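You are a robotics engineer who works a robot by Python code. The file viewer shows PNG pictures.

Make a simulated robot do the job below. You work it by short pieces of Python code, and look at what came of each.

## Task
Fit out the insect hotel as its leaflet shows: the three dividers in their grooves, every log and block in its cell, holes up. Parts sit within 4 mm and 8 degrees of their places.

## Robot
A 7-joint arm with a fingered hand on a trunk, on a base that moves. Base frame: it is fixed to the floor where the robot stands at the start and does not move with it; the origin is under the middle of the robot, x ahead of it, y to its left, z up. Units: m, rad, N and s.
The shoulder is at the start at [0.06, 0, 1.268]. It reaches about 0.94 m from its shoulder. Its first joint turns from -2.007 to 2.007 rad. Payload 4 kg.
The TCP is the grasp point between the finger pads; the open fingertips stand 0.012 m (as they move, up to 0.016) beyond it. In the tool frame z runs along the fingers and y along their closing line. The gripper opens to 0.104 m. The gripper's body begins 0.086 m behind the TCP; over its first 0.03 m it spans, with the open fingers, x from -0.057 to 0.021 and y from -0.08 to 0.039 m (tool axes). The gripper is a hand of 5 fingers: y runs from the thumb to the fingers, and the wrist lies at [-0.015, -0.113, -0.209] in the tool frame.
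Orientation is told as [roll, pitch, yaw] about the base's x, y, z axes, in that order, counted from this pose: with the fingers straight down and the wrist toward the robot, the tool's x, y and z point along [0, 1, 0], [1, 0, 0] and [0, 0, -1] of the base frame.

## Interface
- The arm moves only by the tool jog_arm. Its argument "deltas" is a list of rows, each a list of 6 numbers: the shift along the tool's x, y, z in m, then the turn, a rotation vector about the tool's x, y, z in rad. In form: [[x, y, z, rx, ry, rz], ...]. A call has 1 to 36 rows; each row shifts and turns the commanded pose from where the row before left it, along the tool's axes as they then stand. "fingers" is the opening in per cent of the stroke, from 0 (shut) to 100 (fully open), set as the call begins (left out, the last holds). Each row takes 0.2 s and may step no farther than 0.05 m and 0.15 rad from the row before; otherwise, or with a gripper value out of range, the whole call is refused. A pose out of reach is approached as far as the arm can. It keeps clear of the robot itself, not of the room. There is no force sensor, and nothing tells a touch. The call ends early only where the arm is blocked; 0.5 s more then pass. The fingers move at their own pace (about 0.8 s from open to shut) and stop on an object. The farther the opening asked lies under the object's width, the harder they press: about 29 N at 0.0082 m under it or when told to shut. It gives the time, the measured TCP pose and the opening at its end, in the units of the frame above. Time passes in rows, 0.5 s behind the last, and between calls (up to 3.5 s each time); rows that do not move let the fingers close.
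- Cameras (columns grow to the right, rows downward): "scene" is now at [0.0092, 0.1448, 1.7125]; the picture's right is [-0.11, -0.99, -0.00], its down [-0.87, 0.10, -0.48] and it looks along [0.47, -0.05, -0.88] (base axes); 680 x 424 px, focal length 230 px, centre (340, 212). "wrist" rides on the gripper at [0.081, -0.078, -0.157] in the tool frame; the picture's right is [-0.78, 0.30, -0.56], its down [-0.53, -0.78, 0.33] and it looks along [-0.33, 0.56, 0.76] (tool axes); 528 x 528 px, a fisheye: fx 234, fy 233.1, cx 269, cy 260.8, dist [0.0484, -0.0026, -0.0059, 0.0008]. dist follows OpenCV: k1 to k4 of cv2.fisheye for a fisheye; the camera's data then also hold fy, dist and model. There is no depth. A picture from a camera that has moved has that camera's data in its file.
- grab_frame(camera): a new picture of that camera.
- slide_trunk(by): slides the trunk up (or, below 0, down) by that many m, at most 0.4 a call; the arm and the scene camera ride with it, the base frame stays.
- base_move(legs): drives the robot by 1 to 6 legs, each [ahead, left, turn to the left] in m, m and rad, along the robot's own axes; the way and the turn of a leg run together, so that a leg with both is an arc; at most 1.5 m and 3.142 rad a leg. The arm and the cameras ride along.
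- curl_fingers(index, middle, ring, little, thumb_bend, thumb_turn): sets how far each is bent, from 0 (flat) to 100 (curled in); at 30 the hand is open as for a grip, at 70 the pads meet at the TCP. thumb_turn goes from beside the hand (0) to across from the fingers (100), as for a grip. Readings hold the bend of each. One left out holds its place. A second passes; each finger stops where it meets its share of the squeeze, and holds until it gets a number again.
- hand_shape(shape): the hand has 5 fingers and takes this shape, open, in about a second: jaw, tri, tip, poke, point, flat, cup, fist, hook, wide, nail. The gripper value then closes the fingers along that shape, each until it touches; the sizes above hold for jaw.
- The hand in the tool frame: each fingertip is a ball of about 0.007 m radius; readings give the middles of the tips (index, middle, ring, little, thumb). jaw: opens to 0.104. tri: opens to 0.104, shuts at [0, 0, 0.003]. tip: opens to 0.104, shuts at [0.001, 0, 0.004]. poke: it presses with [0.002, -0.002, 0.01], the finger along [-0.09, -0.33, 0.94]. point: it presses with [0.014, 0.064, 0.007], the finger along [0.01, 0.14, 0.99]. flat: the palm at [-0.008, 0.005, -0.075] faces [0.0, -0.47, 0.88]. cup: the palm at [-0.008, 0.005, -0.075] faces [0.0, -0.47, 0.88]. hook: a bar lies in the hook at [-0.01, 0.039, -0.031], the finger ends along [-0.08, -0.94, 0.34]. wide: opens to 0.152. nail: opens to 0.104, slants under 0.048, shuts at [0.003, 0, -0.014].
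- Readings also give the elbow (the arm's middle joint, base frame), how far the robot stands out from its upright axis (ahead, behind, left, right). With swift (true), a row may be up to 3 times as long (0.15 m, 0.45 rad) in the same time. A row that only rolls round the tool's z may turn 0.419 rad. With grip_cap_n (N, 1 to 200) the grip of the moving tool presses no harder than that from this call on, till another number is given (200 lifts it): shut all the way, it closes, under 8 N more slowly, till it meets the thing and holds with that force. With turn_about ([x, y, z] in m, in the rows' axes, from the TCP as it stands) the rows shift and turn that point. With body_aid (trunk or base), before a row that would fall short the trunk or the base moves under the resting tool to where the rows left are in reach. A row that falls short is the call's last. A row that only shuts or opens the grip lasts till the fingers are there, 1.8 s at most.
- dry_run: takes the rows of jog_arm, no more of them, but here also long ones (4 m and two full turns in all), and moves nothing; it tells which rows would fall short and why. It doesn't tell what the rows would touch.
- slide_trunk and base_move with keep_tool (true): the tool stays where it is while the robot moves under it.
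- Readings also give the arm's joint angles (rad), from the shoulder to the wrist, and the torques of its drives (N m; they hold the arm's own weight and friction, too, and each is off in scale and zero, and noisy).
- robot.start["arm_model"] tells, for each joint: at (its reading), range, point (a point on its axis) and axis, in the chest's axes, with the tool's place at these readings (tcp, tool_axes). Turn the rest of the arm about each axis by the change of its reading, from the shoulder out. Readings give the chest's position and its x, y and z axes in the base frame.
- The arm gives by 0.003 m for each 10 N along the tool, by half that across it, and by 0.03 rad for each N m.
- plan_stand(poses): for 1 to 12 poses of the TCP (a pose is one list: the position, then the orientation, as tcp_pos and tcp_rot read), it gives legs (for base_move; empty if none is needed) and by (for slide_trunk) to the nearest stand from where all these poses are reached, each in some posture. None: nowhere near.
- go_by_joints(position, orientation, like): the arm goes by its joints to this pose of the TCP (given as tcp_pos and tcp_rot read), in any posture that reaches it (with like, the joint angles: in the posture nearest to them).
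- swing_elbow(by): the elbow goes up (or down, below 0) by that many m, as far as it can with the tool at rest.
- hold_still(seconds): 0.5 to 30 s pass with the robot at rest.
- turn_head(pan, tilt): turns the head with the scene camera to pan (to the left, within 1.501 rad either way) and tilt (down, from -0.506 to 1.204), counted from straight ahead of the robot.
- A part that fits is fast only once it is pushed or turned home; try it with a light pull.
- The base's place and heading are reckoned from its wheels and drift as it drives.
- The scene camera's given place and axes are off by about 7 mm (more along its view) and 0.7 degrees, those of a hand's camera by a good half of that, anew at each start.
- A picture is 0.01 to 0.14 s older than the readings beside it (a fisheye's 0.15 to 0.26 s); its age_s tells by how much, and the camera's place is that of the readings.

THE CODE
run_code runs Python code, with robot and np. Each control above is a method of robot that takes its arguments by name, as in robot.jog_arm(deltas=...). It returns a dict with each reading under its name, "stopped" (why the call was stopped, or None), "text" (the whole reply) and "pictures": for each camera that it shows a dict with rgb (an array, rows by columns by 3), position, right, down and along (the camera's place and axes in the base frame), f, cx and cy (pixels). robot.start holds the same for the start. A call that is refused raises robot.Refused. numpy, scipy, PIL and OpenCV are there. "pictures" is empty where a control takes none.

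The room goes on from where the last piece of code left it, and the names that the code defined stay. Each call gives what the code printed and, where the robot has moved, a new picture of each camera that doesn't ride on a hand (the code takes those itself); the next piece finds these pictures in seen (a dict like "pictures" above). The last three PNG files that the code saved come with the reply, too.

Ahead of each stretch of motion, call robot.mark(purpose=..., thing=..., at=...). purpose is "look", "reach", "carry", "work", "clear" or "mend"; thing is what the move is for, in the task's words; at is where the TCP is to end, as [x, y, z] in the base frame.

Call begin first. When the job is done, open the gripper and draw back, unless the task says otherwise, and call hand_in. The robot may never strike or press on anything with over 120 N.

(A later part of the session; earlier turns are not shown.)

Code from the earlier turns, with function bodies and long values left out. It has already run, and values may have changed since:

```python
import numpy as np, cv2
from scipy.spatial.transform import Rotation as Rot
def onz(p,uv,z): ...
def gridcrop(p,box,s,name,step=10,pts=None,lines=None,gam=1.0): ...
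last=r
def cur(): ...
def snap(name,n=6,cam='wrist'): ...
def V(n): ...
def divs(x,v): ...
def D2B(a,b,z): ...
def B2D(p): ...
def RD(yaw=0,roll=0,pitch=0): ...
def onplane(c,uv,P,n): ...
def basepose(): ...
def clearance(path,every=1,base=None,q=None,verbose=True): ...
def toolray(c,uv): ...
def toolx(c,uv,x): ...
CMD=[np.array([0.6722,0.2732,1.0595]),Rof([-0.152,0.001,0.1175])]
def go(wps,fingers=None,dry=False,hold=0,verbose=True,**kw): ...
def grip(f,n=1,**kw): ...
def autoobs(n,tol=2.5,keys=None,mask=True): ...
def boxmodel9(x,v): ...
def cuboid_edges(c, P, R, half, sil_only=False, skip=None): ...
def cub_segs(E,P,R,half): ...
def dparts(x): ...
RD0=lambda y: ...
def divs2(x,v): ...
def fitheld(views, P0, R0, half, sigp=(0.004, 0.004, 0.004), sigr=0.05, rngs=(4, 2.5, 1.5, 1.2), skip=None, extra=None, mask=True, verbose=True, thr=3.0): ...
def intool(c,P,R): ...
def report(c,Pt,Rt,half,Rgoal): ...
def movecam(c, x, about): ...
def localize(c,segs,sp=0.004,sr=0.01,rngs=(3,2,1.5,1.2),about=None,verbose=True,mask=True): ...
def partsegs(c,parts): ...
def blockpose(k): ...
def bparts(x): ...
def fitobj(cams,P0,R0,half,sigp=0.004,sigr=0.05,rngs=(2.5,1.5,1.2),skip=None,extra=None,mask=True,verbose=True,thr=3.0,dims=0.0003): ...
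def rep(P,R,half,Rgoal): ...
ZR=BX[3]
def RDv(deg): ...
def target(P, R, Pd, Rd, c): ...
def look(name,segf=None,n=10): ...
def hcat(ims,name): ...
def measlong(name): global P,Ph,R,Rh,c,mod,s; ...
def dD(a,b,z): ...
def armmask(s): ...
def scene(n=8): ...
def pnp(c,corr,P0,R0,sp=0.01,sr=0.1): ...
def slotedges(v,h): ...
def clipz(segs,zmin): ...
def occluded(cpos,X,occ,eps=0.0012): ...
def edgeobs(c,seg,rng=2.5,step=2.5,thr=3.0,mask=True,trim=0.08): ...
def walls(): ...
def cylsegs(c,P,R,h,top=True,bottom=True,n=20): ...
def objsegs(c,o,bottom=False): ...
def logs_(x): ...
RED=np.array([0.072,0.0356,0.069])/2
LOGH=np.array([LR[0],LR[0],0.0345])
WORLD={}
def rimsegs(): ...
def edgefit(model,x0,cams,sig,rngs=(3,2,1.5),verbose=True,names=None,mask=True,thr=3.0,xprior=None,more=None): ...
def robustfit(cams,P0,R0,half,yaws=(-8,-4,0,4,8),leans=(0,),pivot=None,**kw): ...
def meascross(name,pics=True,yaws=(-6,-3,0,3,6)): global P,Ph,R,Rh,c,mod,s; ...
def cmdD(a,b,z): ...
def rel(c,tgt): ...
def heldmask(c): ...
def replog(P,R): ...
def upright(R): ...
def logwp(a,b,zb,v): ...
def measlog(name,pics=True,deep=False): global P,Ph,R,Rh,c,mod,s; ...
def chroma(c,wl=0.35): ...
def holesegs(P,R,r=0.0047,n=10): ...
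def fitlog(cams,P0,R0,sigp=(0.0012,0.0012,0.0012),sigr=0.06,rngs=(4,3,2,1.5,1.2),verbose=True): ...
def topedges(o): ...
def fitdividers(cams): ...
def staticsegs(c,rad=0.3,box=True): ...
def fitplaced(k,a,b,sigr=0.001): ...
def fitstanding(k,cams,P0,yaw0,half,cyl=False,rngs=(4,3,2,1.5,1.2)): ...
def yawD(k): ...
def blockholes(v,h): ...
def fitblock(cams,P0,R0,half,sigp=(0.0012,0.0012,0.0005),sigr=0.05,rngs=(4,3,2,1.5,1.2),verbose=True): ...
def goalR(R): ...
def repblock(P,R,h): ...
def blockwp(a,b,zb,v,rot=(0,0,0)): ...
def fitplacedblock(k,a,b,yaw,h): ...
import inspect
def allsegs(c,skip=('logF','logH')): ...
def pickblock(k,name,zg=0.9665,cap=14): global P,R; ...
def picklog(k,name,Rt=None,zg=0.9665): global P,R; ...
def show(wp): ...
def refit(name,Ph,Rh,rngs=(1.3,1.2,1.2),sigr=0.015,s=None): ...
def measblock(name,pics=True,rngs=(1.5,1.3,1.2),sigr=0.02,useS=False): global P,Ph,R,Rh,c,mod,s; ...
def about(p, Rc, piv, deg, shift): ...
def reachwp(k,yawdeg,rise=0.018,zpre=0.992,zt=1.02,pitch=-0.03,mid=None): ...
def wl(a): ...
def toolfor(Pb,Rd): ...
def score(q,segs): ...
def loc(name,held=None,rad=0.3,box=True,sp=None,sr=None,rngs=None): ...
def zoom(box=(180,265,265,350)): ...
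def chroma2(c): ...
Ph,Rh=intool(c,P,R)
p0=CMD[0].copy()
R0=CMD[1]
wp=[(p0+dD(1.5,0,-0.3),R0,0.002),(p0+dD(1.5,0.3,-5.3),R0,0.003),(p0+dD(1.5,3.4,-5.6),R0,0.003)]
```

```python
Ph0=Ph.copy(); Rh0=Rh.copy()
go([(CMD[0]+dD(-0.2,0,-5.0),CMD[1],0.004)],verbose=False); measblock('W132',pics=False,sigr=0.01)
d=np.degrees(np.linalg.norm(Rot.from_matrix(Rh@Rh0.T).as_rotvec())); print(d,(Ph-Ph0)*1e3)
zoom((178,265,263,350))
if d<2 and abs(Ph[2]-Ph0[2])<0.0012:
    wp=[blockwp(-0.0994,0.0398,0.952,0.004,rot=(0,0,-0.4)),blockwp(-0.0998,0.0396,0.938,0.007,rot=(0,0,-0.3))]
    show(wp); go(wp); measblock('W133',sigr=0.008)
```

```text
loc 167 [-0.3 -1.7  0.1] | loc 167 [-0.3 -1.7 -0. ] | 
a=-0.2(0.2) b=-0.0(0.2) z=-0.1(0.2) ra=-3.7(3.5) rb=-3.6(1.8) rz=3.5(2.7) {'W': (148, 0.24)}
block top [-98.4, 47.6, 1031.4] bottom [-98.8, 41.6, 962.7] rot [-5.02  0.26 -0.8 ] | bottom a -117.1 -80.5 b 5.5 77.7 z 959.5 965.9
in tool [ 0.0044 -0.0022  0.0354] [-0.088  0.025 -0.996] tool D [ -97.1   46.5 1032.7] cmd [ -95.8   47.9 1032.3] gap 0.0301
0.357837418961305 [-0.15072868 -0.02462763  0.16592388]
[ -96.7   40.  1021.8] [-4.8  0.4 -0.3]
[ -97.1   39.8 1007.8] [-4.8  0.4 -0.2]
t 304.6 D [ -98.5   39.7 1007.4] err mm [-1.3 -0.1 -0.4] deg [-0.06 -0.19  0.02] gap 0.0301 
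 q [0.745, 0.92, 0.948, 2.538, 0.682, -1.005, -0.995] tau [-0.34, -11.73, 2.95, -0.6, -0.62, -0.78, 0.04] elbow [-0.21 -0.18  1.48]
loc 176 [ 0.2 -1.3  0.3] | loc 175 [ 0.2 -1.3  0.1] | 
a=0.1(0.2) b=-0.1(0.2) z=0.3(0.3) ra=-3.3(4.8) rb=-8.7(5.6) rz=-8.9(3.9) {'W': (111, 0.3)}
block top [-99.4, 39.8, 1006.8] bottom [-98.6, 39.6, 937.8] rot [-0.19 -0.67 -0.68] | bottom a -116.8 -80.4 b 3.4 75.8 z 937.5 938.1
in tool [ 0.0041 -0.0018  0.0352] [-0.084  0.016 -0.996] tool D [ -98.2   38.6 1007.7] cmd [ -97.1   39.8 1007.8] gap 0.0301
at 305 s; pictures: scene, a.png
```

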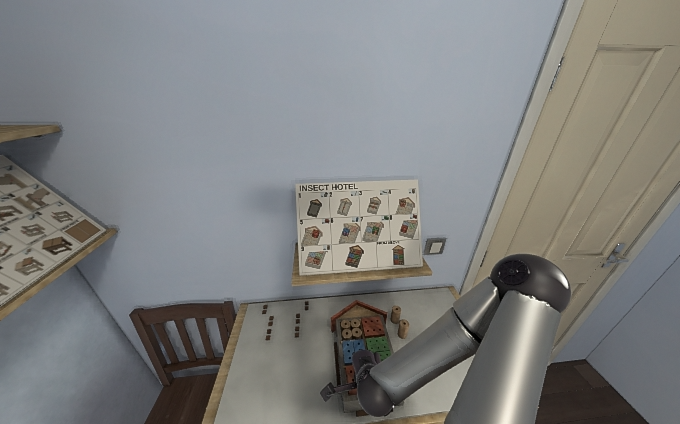

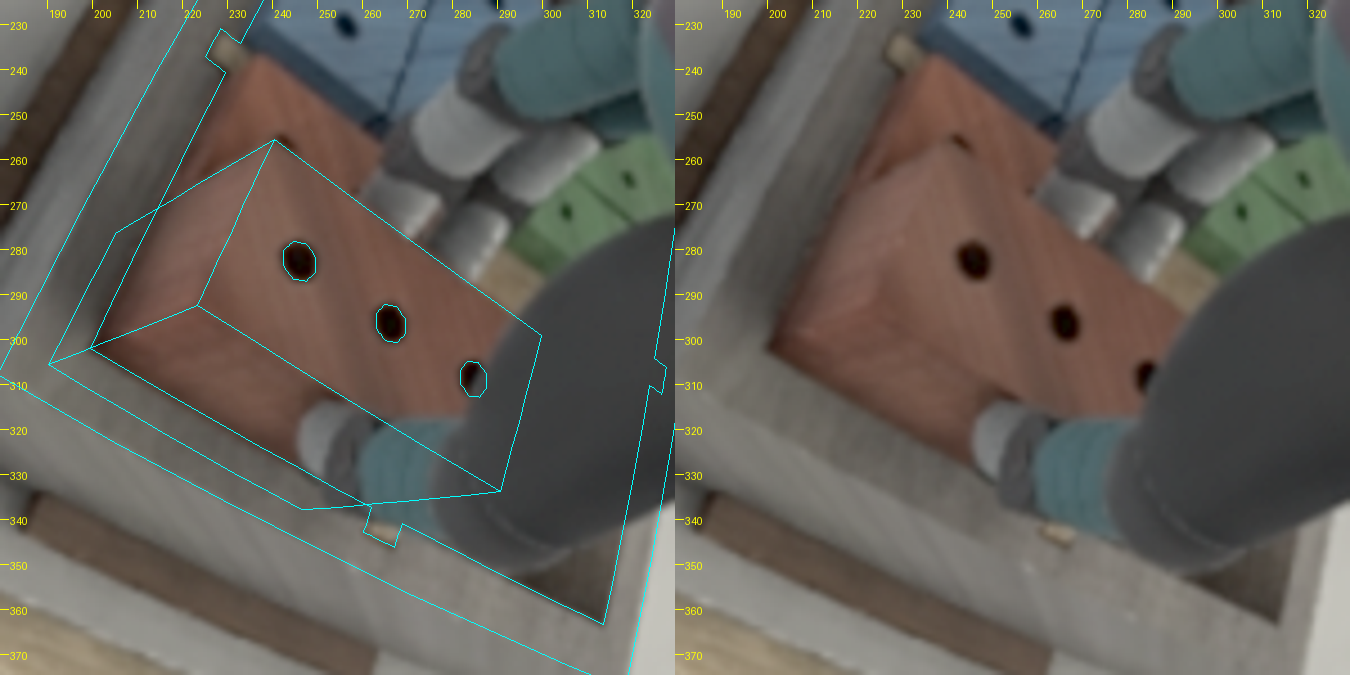

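```python
go([(CMD[0]+dD(-0.6,1.2,-12.8),CMD[1],0.006)])
robot.mark(purpose='clear',thing='red block',at=[float(v) for v in CMD[0]+[0,0,0.02]])
grip(42)
snap('W134',8); c=loc('W134'); m=fitplacedblock('R4',-0.0995,0.0407,np.pi/2,RED)
hcat([gridcrop(c,(180,205,340,375),4,'t.png',gam=.6,lines=m+rimsegs()),gridcrop(c,(180,205,340,375),4,'t.png',gam=.6)],'a.png')
q0=np.array(last['joint angles'])
for k,y,p in [('logD',10,-1.7),('logD',20,-1.7),('logC',10,-1.7),('logC',10,-7),('logC',0,-7),('logF',15,-1.7),('logH',15,-1.7)]:
    print(k,y,p,end=' '); clearance([(np.r_[WORLD[k][0][:2],0.99],RD(np.radians(y),0,np.radians(p)))],q=q0)
for a,b,y,p in [(-0.1,-0.06,10,-1.7),(-0.1,-0.022,10,-1.7),(-0.1,-0.022,0,-1.7),(-0.063,-0.06,10,-7)]:
    for z in (1.05,0.985): print(a,b,y,p,z,end=' '); clearance([(D2B(a,b,z),RD(np.radians(y),0,np.radians(p)))],q=q0)
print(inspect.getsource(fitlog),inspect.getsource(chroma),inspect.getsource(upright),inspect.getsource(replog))
```

```text
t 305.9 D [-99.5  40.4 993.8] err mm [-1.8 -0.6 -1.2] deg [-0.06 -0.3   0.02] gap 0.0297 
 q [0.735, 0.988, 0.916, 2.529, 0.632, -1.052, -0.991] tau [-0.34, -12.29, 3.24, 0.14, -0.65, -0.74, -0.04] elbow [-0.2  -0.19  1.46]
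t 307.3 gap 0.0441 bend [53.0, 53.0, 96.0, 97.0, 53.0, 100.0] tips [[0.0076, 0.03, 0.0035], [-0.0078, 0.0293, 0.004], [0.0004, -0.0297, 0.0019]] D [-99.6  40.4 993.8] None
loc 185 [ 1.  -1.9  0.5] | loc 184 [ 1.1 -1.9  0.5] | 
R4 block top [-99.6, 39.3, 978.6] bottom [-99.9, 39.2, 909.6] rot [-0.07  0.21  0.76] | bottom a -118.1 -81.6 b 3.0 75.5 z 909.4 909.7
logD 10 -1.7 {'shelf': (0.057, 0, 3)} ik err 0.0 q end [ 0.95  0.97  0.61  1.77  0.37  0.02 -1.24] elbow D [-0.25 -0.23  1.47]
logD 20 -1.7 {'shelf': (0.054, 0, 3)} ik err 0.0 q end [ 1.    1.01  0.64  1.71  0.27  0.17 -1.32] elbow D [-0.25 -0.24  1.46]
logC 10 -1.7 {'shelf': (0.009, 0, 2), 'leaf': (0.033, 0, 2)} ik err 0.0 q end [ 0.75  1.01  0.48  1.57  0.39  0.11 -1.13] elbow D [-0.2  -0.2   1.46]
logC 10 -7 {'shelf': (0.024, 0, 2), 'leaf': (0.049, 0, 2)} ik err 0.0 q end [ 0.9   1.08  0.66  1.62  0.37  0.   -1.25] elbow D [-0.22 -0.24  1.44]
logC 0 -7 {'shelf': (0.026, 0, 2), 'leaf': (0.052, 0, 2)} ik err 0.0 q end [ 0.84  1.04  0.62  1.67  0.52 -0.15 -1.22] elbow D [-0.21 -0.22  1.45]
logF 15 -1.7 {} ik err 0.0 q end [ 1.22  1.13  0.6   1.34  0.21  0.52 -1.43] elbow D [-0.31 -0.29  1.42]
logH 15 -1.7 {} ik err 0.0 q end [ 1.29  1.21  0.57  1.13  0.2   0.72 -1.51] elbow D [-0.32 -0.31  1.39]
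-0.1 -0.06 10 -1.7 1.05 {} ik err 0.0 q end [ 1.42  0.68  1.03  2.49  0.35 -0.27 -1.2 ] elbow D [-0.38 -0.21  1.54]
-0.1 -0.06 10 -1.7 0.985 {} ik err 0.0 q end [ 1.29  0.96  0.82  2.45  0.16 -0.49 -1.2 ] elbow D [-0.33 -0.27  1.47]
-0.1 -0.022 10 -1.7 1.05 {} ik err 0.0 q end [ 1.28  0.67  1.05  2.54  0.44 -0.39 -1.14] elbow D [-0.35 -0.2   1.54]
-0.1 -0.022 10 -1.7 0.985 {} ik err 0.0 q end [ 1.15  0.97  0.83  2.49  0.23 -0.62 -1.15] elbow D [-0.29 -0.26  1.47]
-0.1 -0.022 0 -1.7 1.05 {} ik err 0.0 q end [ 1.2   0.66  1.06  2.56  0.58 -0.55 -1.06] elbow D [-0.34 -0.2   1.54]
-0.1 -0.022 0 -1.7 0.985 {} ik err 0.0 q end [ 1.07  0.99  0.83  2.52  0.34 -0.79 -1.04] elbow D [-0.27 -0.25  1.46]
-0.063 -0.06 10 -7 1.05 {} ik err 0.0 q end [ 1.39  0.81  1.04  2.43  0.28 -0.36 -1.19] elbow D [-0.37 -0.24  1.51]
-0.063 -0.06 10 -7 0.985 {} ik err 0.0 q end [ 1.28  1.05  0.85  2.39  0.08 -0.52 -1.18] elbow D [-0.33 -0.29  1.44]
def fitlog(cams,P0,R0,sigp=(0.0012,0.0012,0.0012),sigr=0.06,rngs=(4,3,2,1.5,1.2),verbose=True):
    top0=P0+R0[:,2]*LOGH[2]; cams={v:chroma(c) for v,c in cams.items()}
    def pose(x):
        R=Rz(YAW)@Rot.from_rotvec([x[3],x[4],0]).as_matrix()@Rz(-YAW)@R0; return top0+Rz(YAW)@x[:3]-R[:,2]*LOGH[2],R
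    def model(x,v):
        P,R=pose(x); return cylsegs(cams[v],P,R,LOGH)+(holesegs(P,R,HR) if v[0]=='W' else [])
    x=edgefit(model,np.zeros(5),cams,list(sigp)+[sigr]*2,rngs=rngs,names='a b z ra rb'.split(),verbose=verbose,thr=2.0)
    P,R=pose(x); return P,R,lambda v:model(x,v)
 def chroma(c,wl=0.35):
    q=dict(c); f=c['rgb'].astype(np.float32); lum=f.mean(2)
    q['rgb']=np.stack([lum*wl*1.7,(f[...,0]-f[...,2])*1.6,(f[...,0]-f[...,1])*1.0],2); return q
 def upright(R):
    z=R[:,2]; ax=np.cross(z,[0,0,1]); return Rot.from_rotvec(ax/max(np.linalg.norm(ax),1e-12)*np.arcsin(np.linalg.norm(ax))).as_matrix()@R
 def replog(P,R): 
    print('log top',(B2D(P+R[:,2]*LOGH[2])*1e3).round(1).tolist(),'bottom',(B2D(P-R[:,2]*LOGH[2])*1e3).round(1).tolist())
at 307 s; pictures: scene, a.png
```

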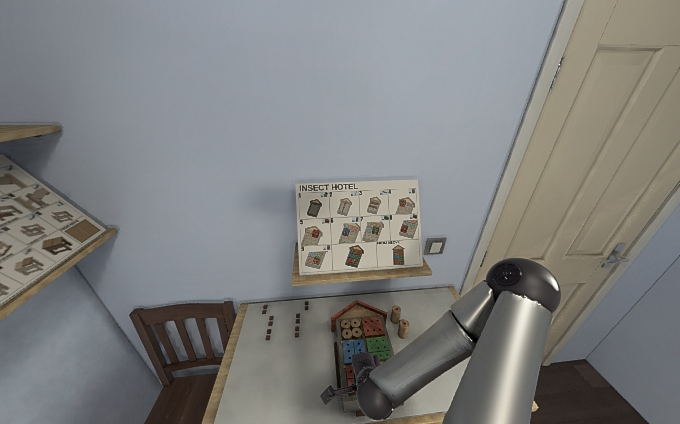

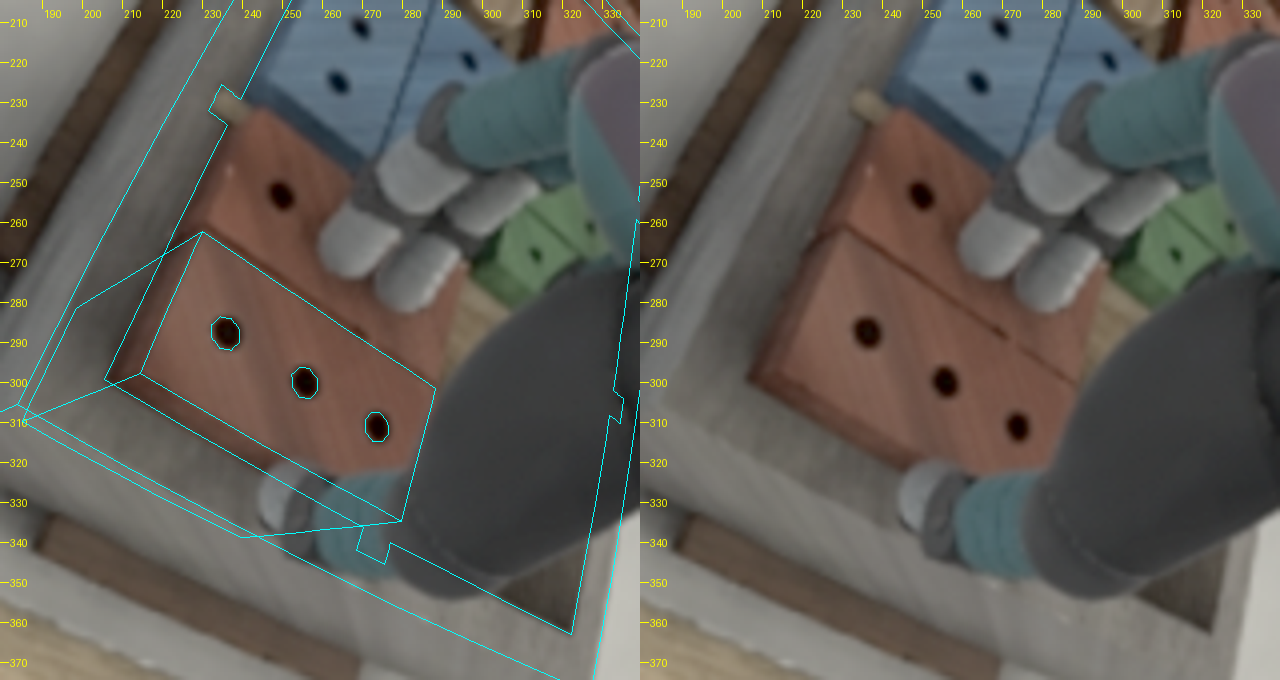

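```python
WORLD['R4']=(D2B(-0.0997,0.0402,0.9445),RD0(np.pi/2),RED)
wp=reachwp('logD',52,rise=0.018,zpre=0.99,zt=1.016); show(wp)
q=clearance(go(wp,dry=True))
robot.mark(purpose='reach',thing='log',at=[float(v) for v in np.r_[WORLD['logD'][0][:2],0.9665]])
go(wp,fingers=47)
snap('W135',8); c=loc('W135',rad=0.35)
print((B2D(c['tt'])*1e3).round(1))
gridcrop(c,(100,130,400,430),3.3,'a.png',gam=.7,lines=staticsegs(c))
```

```text
[ -97.7   41.  1013. ] [-4.8  0.4 -0.2]
[  78.8 -155.7 1010. ] [ 0. -0. 52.]
[  86.8 -164.6  990. ] [ 0. -0. 52.]
12 every row is in reach
{'shelf': (0.025, 9, 2), 'leaf': (0.053, 9, 2)} ik err 0.0 q end [ 1.    1.12  0.69  1.46  0.11  0.67 -1.65] elbow D [-0.24 -0.26  1.42]
t 311.0 D [  86.1 -166.9  991.2] err mm [-0.7 -2.3  1.2] deg [ 0.17 -0.43 -0.25] gap 0.0484 
 q [1.018, 1.121, 0.707, 1.468, 0.094, 0.661, -1.642] tau [-0.15, -20.07, 5.16, -3.43, 0.63, 0.01, 0.05] elbow [-0.25 -0.26  1.42]
loc 287 [-1.4 -2.6 -0.4] | loc 273 [-1.6 -2.6 -0.3] | 
[  84.4 -168.7  991.2]
at 311 s; pictures: scene, a.png
```

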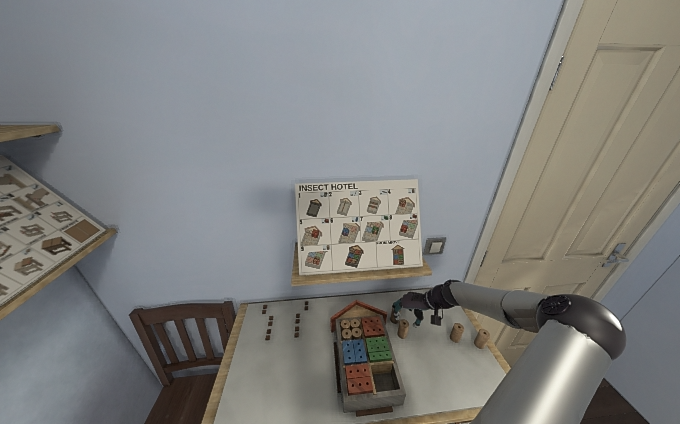

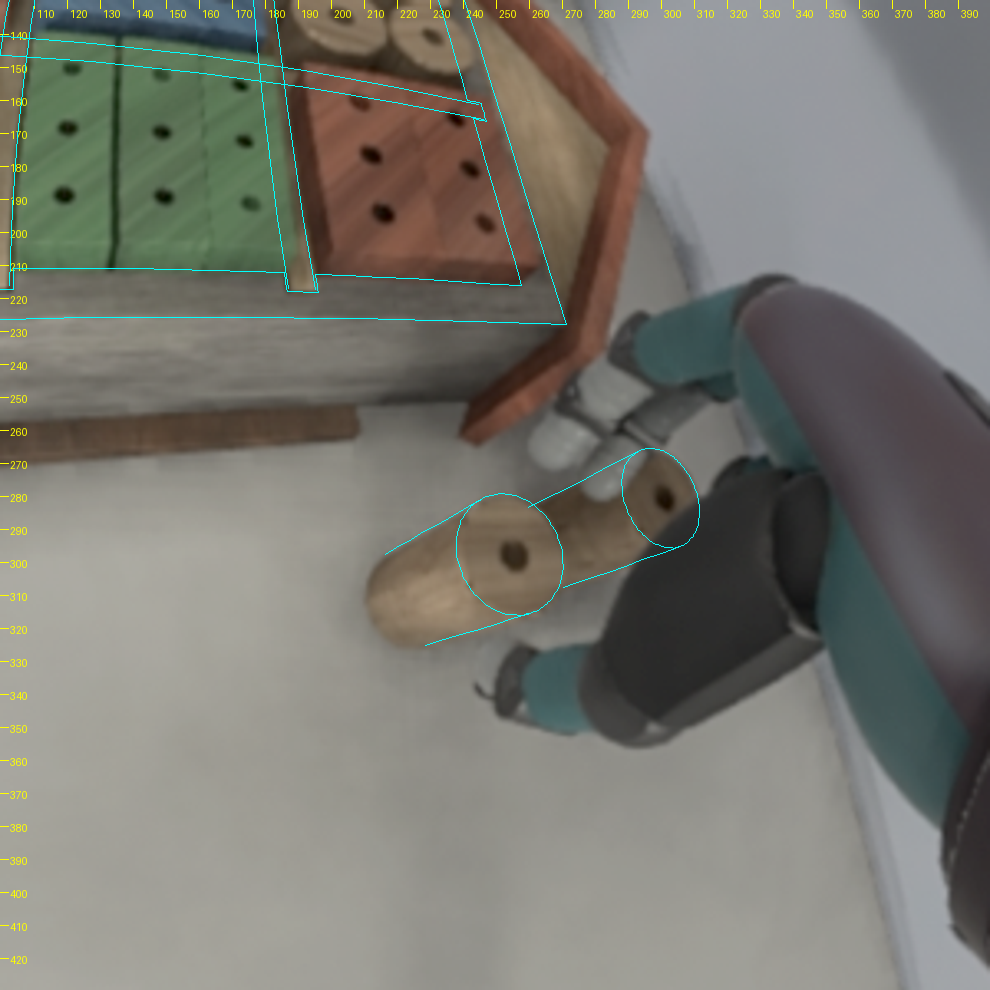

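```python
gridcrop(c,(220,200,320,290),9,'a.png',gam=.6)
for uv in [(280,240),(272.5,234),(243.5,263.5),(237.5,260.5)]:
    print(uv,B2D(onz(c,uv,0.981)).round(4),B2D(onz(c,uv,0.898)).round(4))
T=np.r_[WORLD['logD'][0][:2],0.9665]
for nm,v,r in [('tip',(0.008,0.031,0.006),.0075),('dip',(0.008,0.042,-0.003),.008),('mid',(0.008,0.047,-0.014),.009),('pip',(0.008,0.052,-0.025),.0095)]:
    print(nm,B2D(T+c['RR']@np.array(v)).round(4),r)
```

```text
(280, 240) [ 0.1264 -0.1132  0.981 ] [ 0.2086 -0.0751  0.898 ]
(272.5, 234) [ 0.1187 -0.1064  0.981 ] [ 0.197  -0.0649  0.898 ]
(243.5, 263.5) [ 0.0753 -0.1355  0.981 ] [ 0.1316 -0.1088  0.898 ]
(237.5, 260.5) [ 0.07   -0.1324  0.981 ] [ 0.1236 -0.1041  0.898 ]
tip [ 0.0999 -0.1352  0.9615] 0.0075
dip [ 0.1064 -0.1267  0.9709] 0.008
mid [ 0.1092 -0.1231  0.982 ] 0.009
pip [ 0.112  -0.1194  0.9932] 0.0095
at 311 s; pictures: a.png
```

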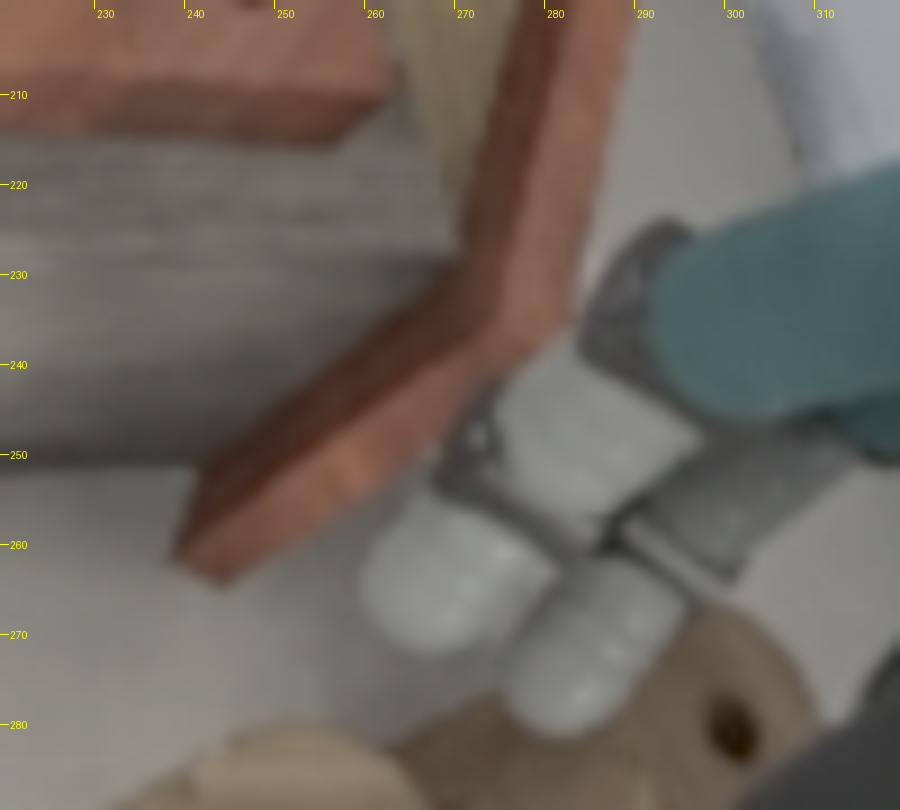

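```python
picklog('logD','W136')
assert 0.026<last['finger_gap']<0.038 and abs(Ph[0])<0.005
p0=CMD[0].copy()
h=logwp(-0.093,-0.052,0.975,0.02)
wp=[(p0+dD(-1,-1,18),CMD[1],0.02),(p0+dD(-35,0,72),CMD[1]),(h[0]+dD(45,-65,9),h[1]),h]
show(wp); assert np.linalg.norm(B2D(h[0])-[-0.093,-0.05,1.043])<0.012
q=clearance(go(wp,dry=True))
robot.mark(purpose='carry',thing='log',at=[float(v) for v in D2B(-0.1,-0.0595,0.983)])
go(wp)
measlog('W137')
```

```text
log at [  87.6 -165.3  932.9] was [  86.8 -164.6  933. ]
t 313.9 gap 0.0303 bend [59.0, 59.0, 97.0, 98.0, 58.0, 100.0] tips [[0.0088, 0.0205, 0.0037], [-0.0089, 0.0212, 0.0038], [0.0006, -0.0238, 0.0035]] D [  87.5 -162.7  966.4] None
loc 271 [-0.7 -2.6  0.7] | loc 275 [-0.6 -2.6  0.9] | 
a=0.4(0.2) b=-0.3(0.1) z=0.2(0.2) ra=5.9(2.0) rb=4.7(2.7) {'W': (87, 0.24)}
log top [88.0, -165.6, 967.6] bottom [87.6, -165.2, 898.6]
true tool [  86.5 -164.9  966.8] in tool [-0.0012 -0.0008  0.0337]
[  88.4 -162.5  983.3] [ 0. -0. 52.]
[  54.4 -161.5 1037.3] [ 0. -0. 52.]
[ -46.5 -112.9 1050.7] [-0.4 -0.1 52. ]
[ -91.5  -47.9 1041.7] [-0.4 -0.1 52. ]
11 every row is in reach
{'shelf': (0.03, 1, 2), 'leaf': (0.058, 2, 6)} ik err 0.0 q end [ 1.35  0.78  0.94  2.24  0.21  0.31 -1.71] elbow D [-0.36 -0.24  1.52]
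t 317.5 D [ -93.6  -48.9 1039.9] err mm [-2.1 -1.  -1.8] deg [ 0.06 -0.46 -0.32] gap 0.0303 
 q [1.37, 0.796, 0.951, 2.251, 0.192, 0.302, -1.703] tau [0.16, -11.15, 3.75, -2.23, 0.25, 0.24, -0.01] elbow [-0.37 -0.24  1.51]
loc 184 [ 1.6 -1.1  1. ] | loc 187 [ 1.7 -1.2  1. ] | 
a=0.1(0.2) b=-0.2(0.1) z=0.1(0.2) ra=-1.3(2.4) rb=2.5(3.0) {'W': (85, 0.31), 'S': (42, 0.29)}
log top [-90.2, -50.9, 1041.3] bottom [-90.7, -51.0, 972.3]
in tool [-0.0014 -0.001   0.0336] [-0.014  0.036 -0.999] tool D [ -91.8  -49.9 1040.4] cmd [ -91.5  -47.9 1041.7] gap 0.0303
at 318 s; pictures: scene, a.png
```

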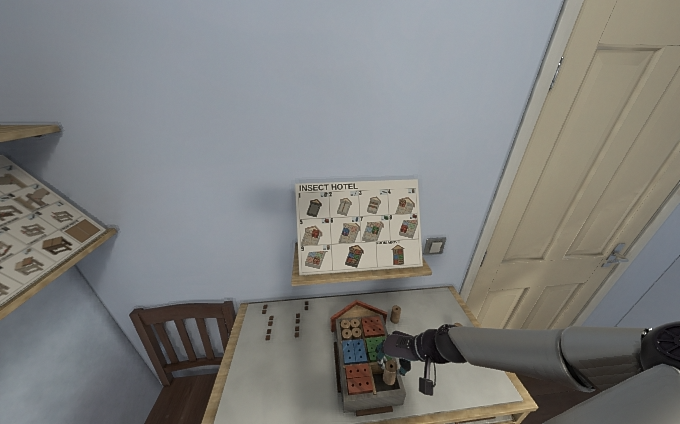

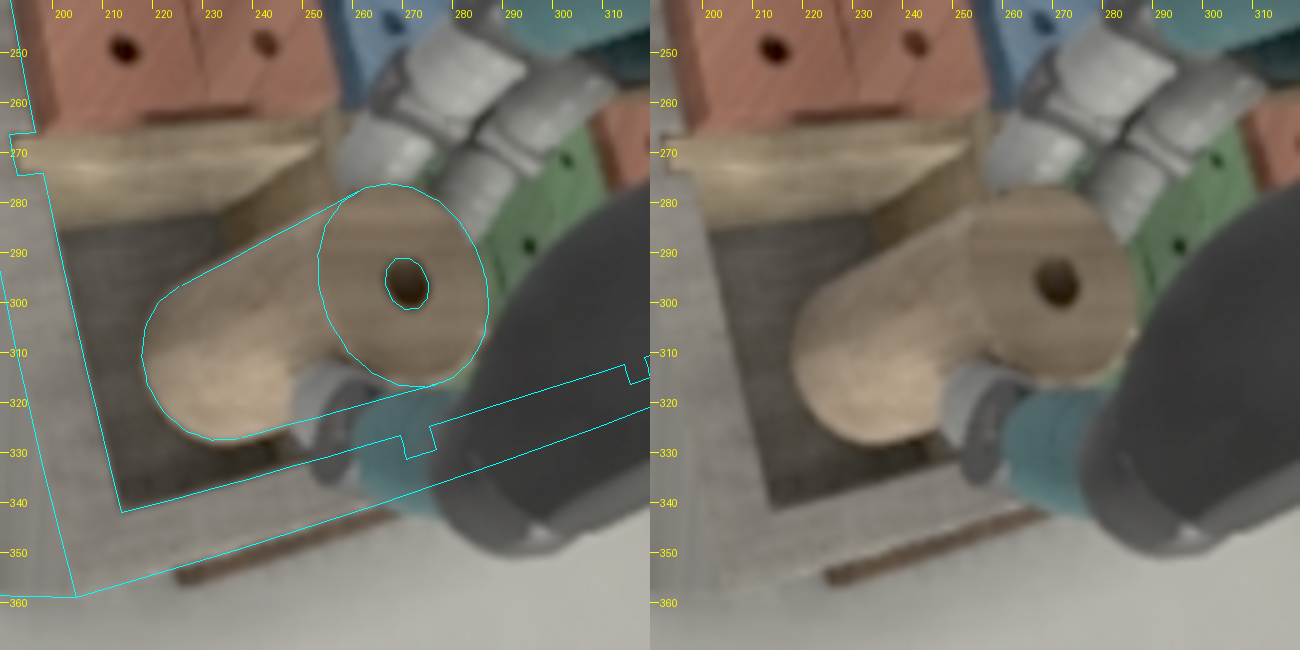

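```python
wp=[logwp(-0.0935,-0.0535,0.958,0.012),logwp(-0.0985,-0.058,0.930,0.012),logwp(-0.1012,-0.0605,0.9165,0.006)]
show(wp); go(wp); measlog('W138',deep=True)
```

```text
[ -94.8  -50.5 1027.4] [-0.5 -0.5 52. ]
[-99.8 -55.  999.4] [-0.5 -0.5 52. ]
[-102.5  -57.5  985.9] [-0.5 -0.5 52. ]
t 319.3 D [-103.5  -57.3  986.1] err mm [-1.   0.1  0.2] deg [ 0.04 -0.54 -0.27] gap 0.0303 
 q [1.36, 0.976, 0.841, 2.239, 0.103, 0.192, -1.785] tau [1.47, -12.87, 2.19, 0.75, -0.05, 0.4, -0.03] elbow [-0.35 -0.28  1.46]
loc 145 [-0.4 -2.2  3.3] | loc 156 [-0.7 -2.3  4. ] | 
a=0.5(0.1) b=0.1(0.1) z=0.0(0.1) ra=0.9(3.7) rb=1.0(3.7) {'W': (63, 0.32)}
log top [-101.9, -60.7, 990.6] bottom [-101.9, -60.5, 921.6]
in tool [-0.0017 -0.0006  0.0336] [-0.015  0.036 -0.999] tool D [-104.   -59.8  989.7] cmd [-102.5  -57.5  985.9] gap 0.0303
at 319 s; pictures: scene, a.png
```

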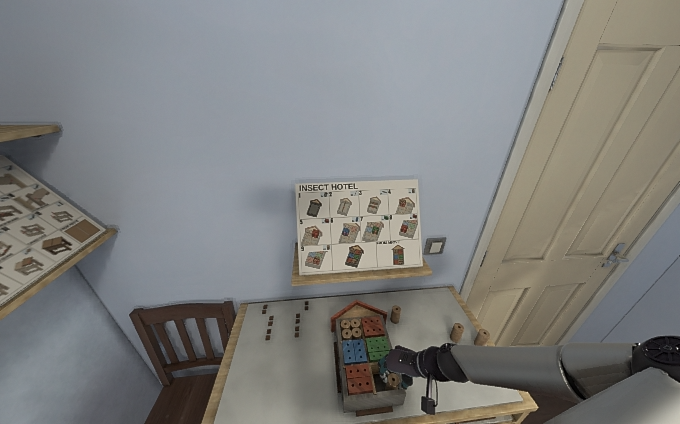

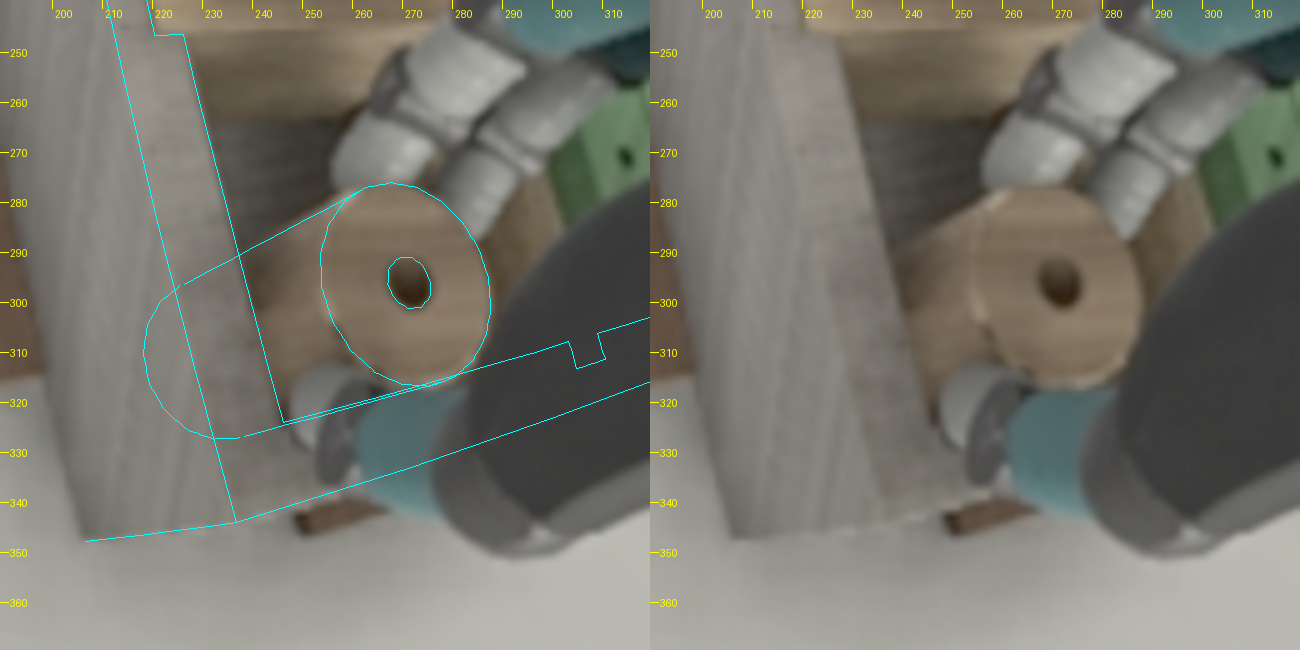

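```python
robot.mark(purpose='clear',thing='log',at=[float(v) for v in CMD[0]+[0,0,0.025]])
grip(41)
snap('W139',8); c=loc('W139'); WORLD['N1']=(D2B(-0.1005,-0.060,0.9445),np.eye(3),LOGH,'cyl'); m=fitplaced('N1',-0.1005,-0.060)
hcat([gridcrop(c,(190,240,320,370),5,'t.png',gam=.6,lines=m+rimsegs()),gridcrop(c,(190,240,320,370),5,'t.png',gam=.6)],'a.png')
o=WORLD['logC']
for y,p in [(-10,-8),(0,-9),(10,-9)]:
    Rg=RD(np.radians(y),0,np.radians(p))
    wp=[(CMD[0]+[0,0,0.022],CMD[1],0.02),(D2B(0.0,-0.135,1.008),RD(np.radians(25),0,np.radians(p))),(np.r_[o[0][:2],0.996]+dD(-35,-3,0),Rg),(np.r_[o[0][:2],0.986],Rg,0.015)]
    q=clearance(go(wp,dry=True))
    T=np.r_[o[0][:2],0.965]
    print([ (B2D(T+Rg@np.array(v))*1e3).round(0).tolist() for v in [(0.008,0.031,0.006),(0.008,0.042,-0.003),(0.008,0.052,-0.025),(0,-0.031,0.006)]])
```

```text
t 320.7 gap 0.0437 bend [53.0, 53.0, 97.0, 98.0, 52.0, 100.0] tips [[0.0097, 0.029, 0.0044], [-0.009, 0.0288, 0.0034], [-0.0017, -0.03, 0.0031]] D [-105.3  -57.4  985. ] None
loc 182 [ 0.5 -2.7  1.3] | loc 181 [ 0.4 -2.7  1.4] | 
N1 log top [-99.3, -59.2, 980.7] bottom [-99.3, -59.2, 911.7]
14 every row is in reach
{'shelf': (0.033, 13, 2), 'leaf': (0.058, 13, 2)} ik err 0.0 q end [ 0.9   1.12  0.77  1.71  0.74 -0.4  -1.4 ] elbow D [-0.22 -0.24  1.42]
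[[184.0, -153.0, 963.0], [193.0, -155.0, 974.0], [200.0, -156.0, 997.0], [122.0, -151.0, 955.0]]
13 every row is in reach
{'shelf': (0.035, 12, 2)} ik err 0.0 q end [ 0.94  1.12  0.76  1.68  0.61 -0.23 -1.43] elbow D [-0.23 -0.25  1.42]
[[183.0, -148.0, 964.0], [192.0, -148.0, 975.0], [199.0, -148.0, 998.0], [122.0, -156.0, 954.0]]
12 every row is in reach
{'shelf': (0.032, 11, 2), 'leaf': (0.058, 11, 2)} ik err 0.0 q end [ 0.95  1.12  0.72  1.63  0.49 -0.04 -1.44] elbow D [-0.23 -0.25  1.42]
[[181.0, -142.0, 964.0], [190.0, -141.0, 975.0], [197.0, -140.0, 998.0], [122.0, -161.0, 954.0]]
at 321 s; pictures: scene, a.png
```

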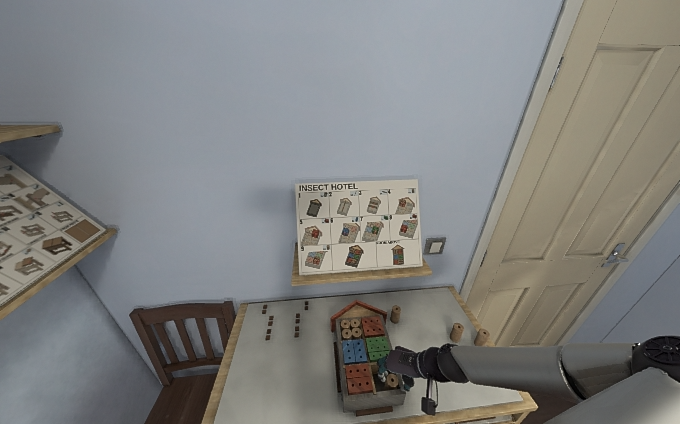

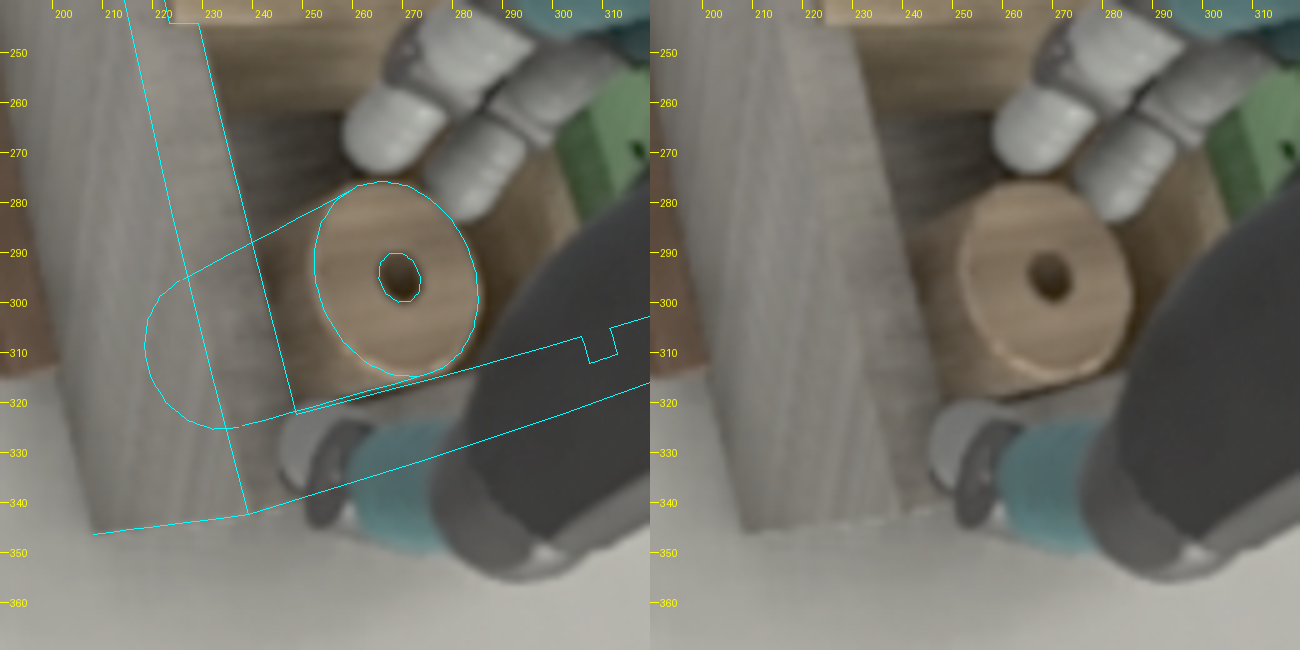

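```python
Rg=RD(np.radians(10),0,np.radians(-8))
wp=[(CMD[0]+[0,0,0.022],CMD[1],0.02),(D2B(0.0,-0.135,1.008),RD(np.radians(25),0,np.radians(-7))),(np.r_[o[0][:2],0.996]+dD(-35,-3,0),Rg),(np.r_[o[0][:2],0.987],Rg,0.015)]
q=clearance(go(wp,dry=True))
robot.mark(purpose='reach',thing='log',at=[float(v) for v in np.r_[o[0][:2],0.964]])
go(wp,fingers=49)
snap('W140',8); c=loc('W140',rad=0.35)
print((B2D(c['tt'])*1e3).round(1))
gridcrop(c,(60,130,360,430),3.3,'a.png',gam=.7,lines=staticsegs(c))
```

```text
12 every row is in reach
{'shelf': (0.029, 11, 2), 'leaf': (0.054, 11, 2)} ik err 0.0 q end [ 0.92  1.1   0.69  1.62  0.5  -0.02 -1.41] elbow D [-0.23 -0.24  1.43]
t 323.6 D [ 150.  -156.3  988.5] err mm [-1.5 -0.5  1.5] deg [ 0.48 -0.11 -0.06] gap 0.0501 
 q [0.939, 1.1, 0.702, 1.63, 0.426, -0.019, -1.347] tau [-0.22, -18.68, 4.9, -3.68, 0.06, -0.28, 0.0] elbow [-0.23 -0.25  1.42]
loc 131 [-1.2 -0.4 -1.9] | loc 115 [ 0.6 -2.5  0.4] | 
[ 148.7 -157.1  986.9]
at 324 s; pictures: scene, a.png
```

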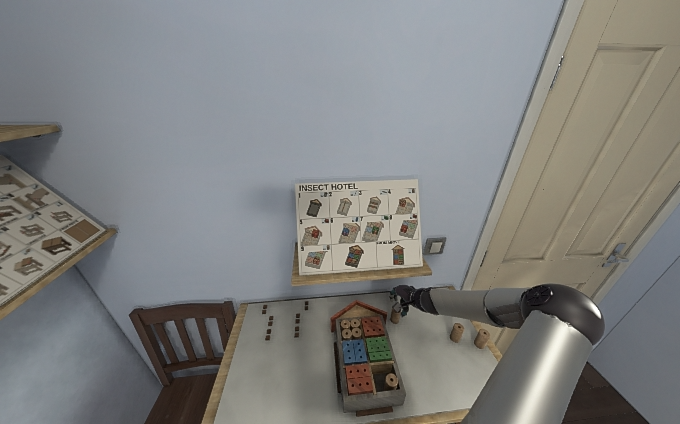

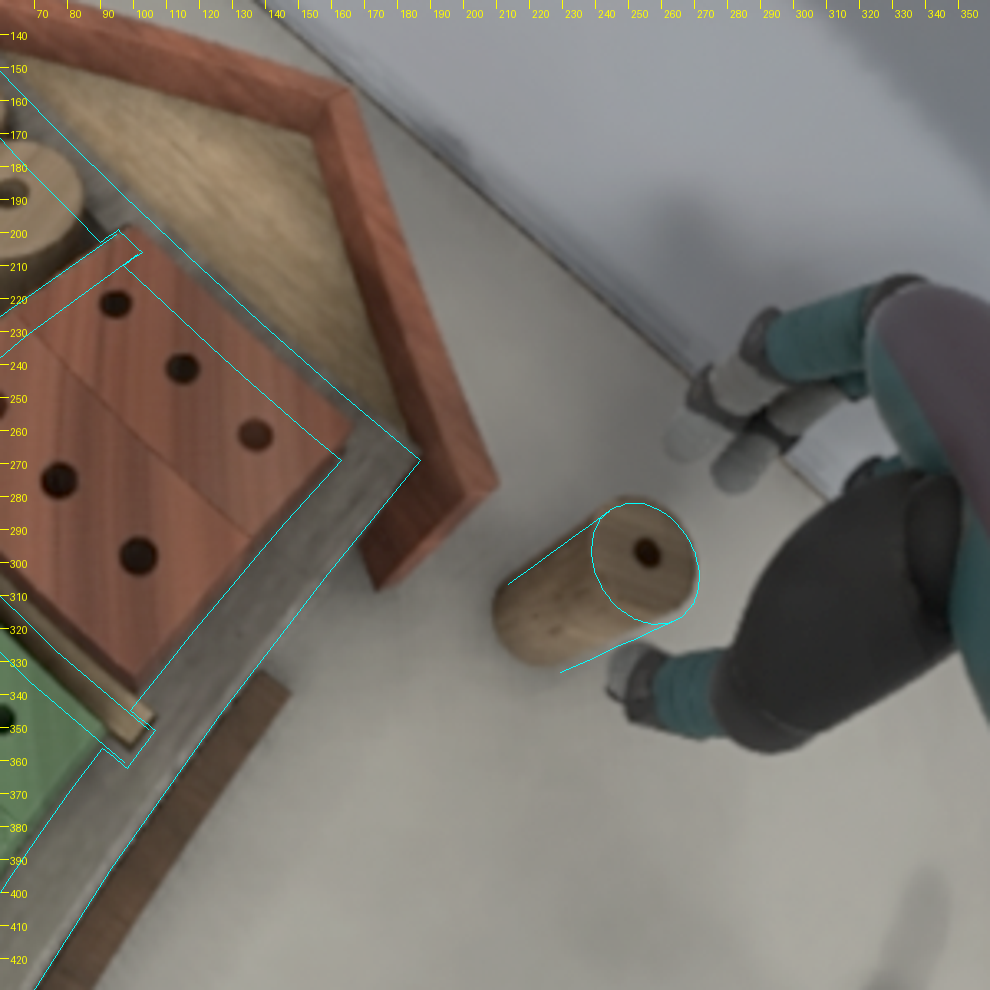

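```python
s=scene(12); s['occ']=walls()+list(WORLD.values())
S=rimsegs()
for k in('long','cF','cN'): S+=topedges(WORLD[k])
qq=localize(s,S,sp=0.003,sr=0.0005,rngs=(2,1.5,1.2),about=D2B(0,0,ZR))
S2=sum([objsegs(s,WORLD[k]) for k in('logF','logH')],[])
qq=localize(s,S2,sp=0.003,sr=0.0005,rngs=(2,1.5,1.2),about=D2B(0,0,ZR))
gridcrop(s,(320,290,420,424),8,'a.png',gam=.7,lines=allsegs(s,skip=()))
c=V('W140'); c['occ']=walls()+list(WORLD.values())
gridcrop(c,(30,130,330,430),3.3,'b.png',gam=.7,lines=staticsegs(c)+sum([topedges(WORLD[k]) for k in('R1','R2','G1')],[]))
```

```text
x=-0.3(0.3) y=-0.5(0.1) z=0.6(0.6) rx=0.2(0.5) ry=-0.3(0.5) rz=-0.1(0.5) {'c': (491, 0.28)}
x=-0.8(1.3) y=0.6(1.1) z=1.2(1.9) rx=-0.0(0.5) ry=0.0(0.5) rz=-0.0(0.5) {'c': (65, 0.16)}
at 324 s; pictures: a.png, b.png
```

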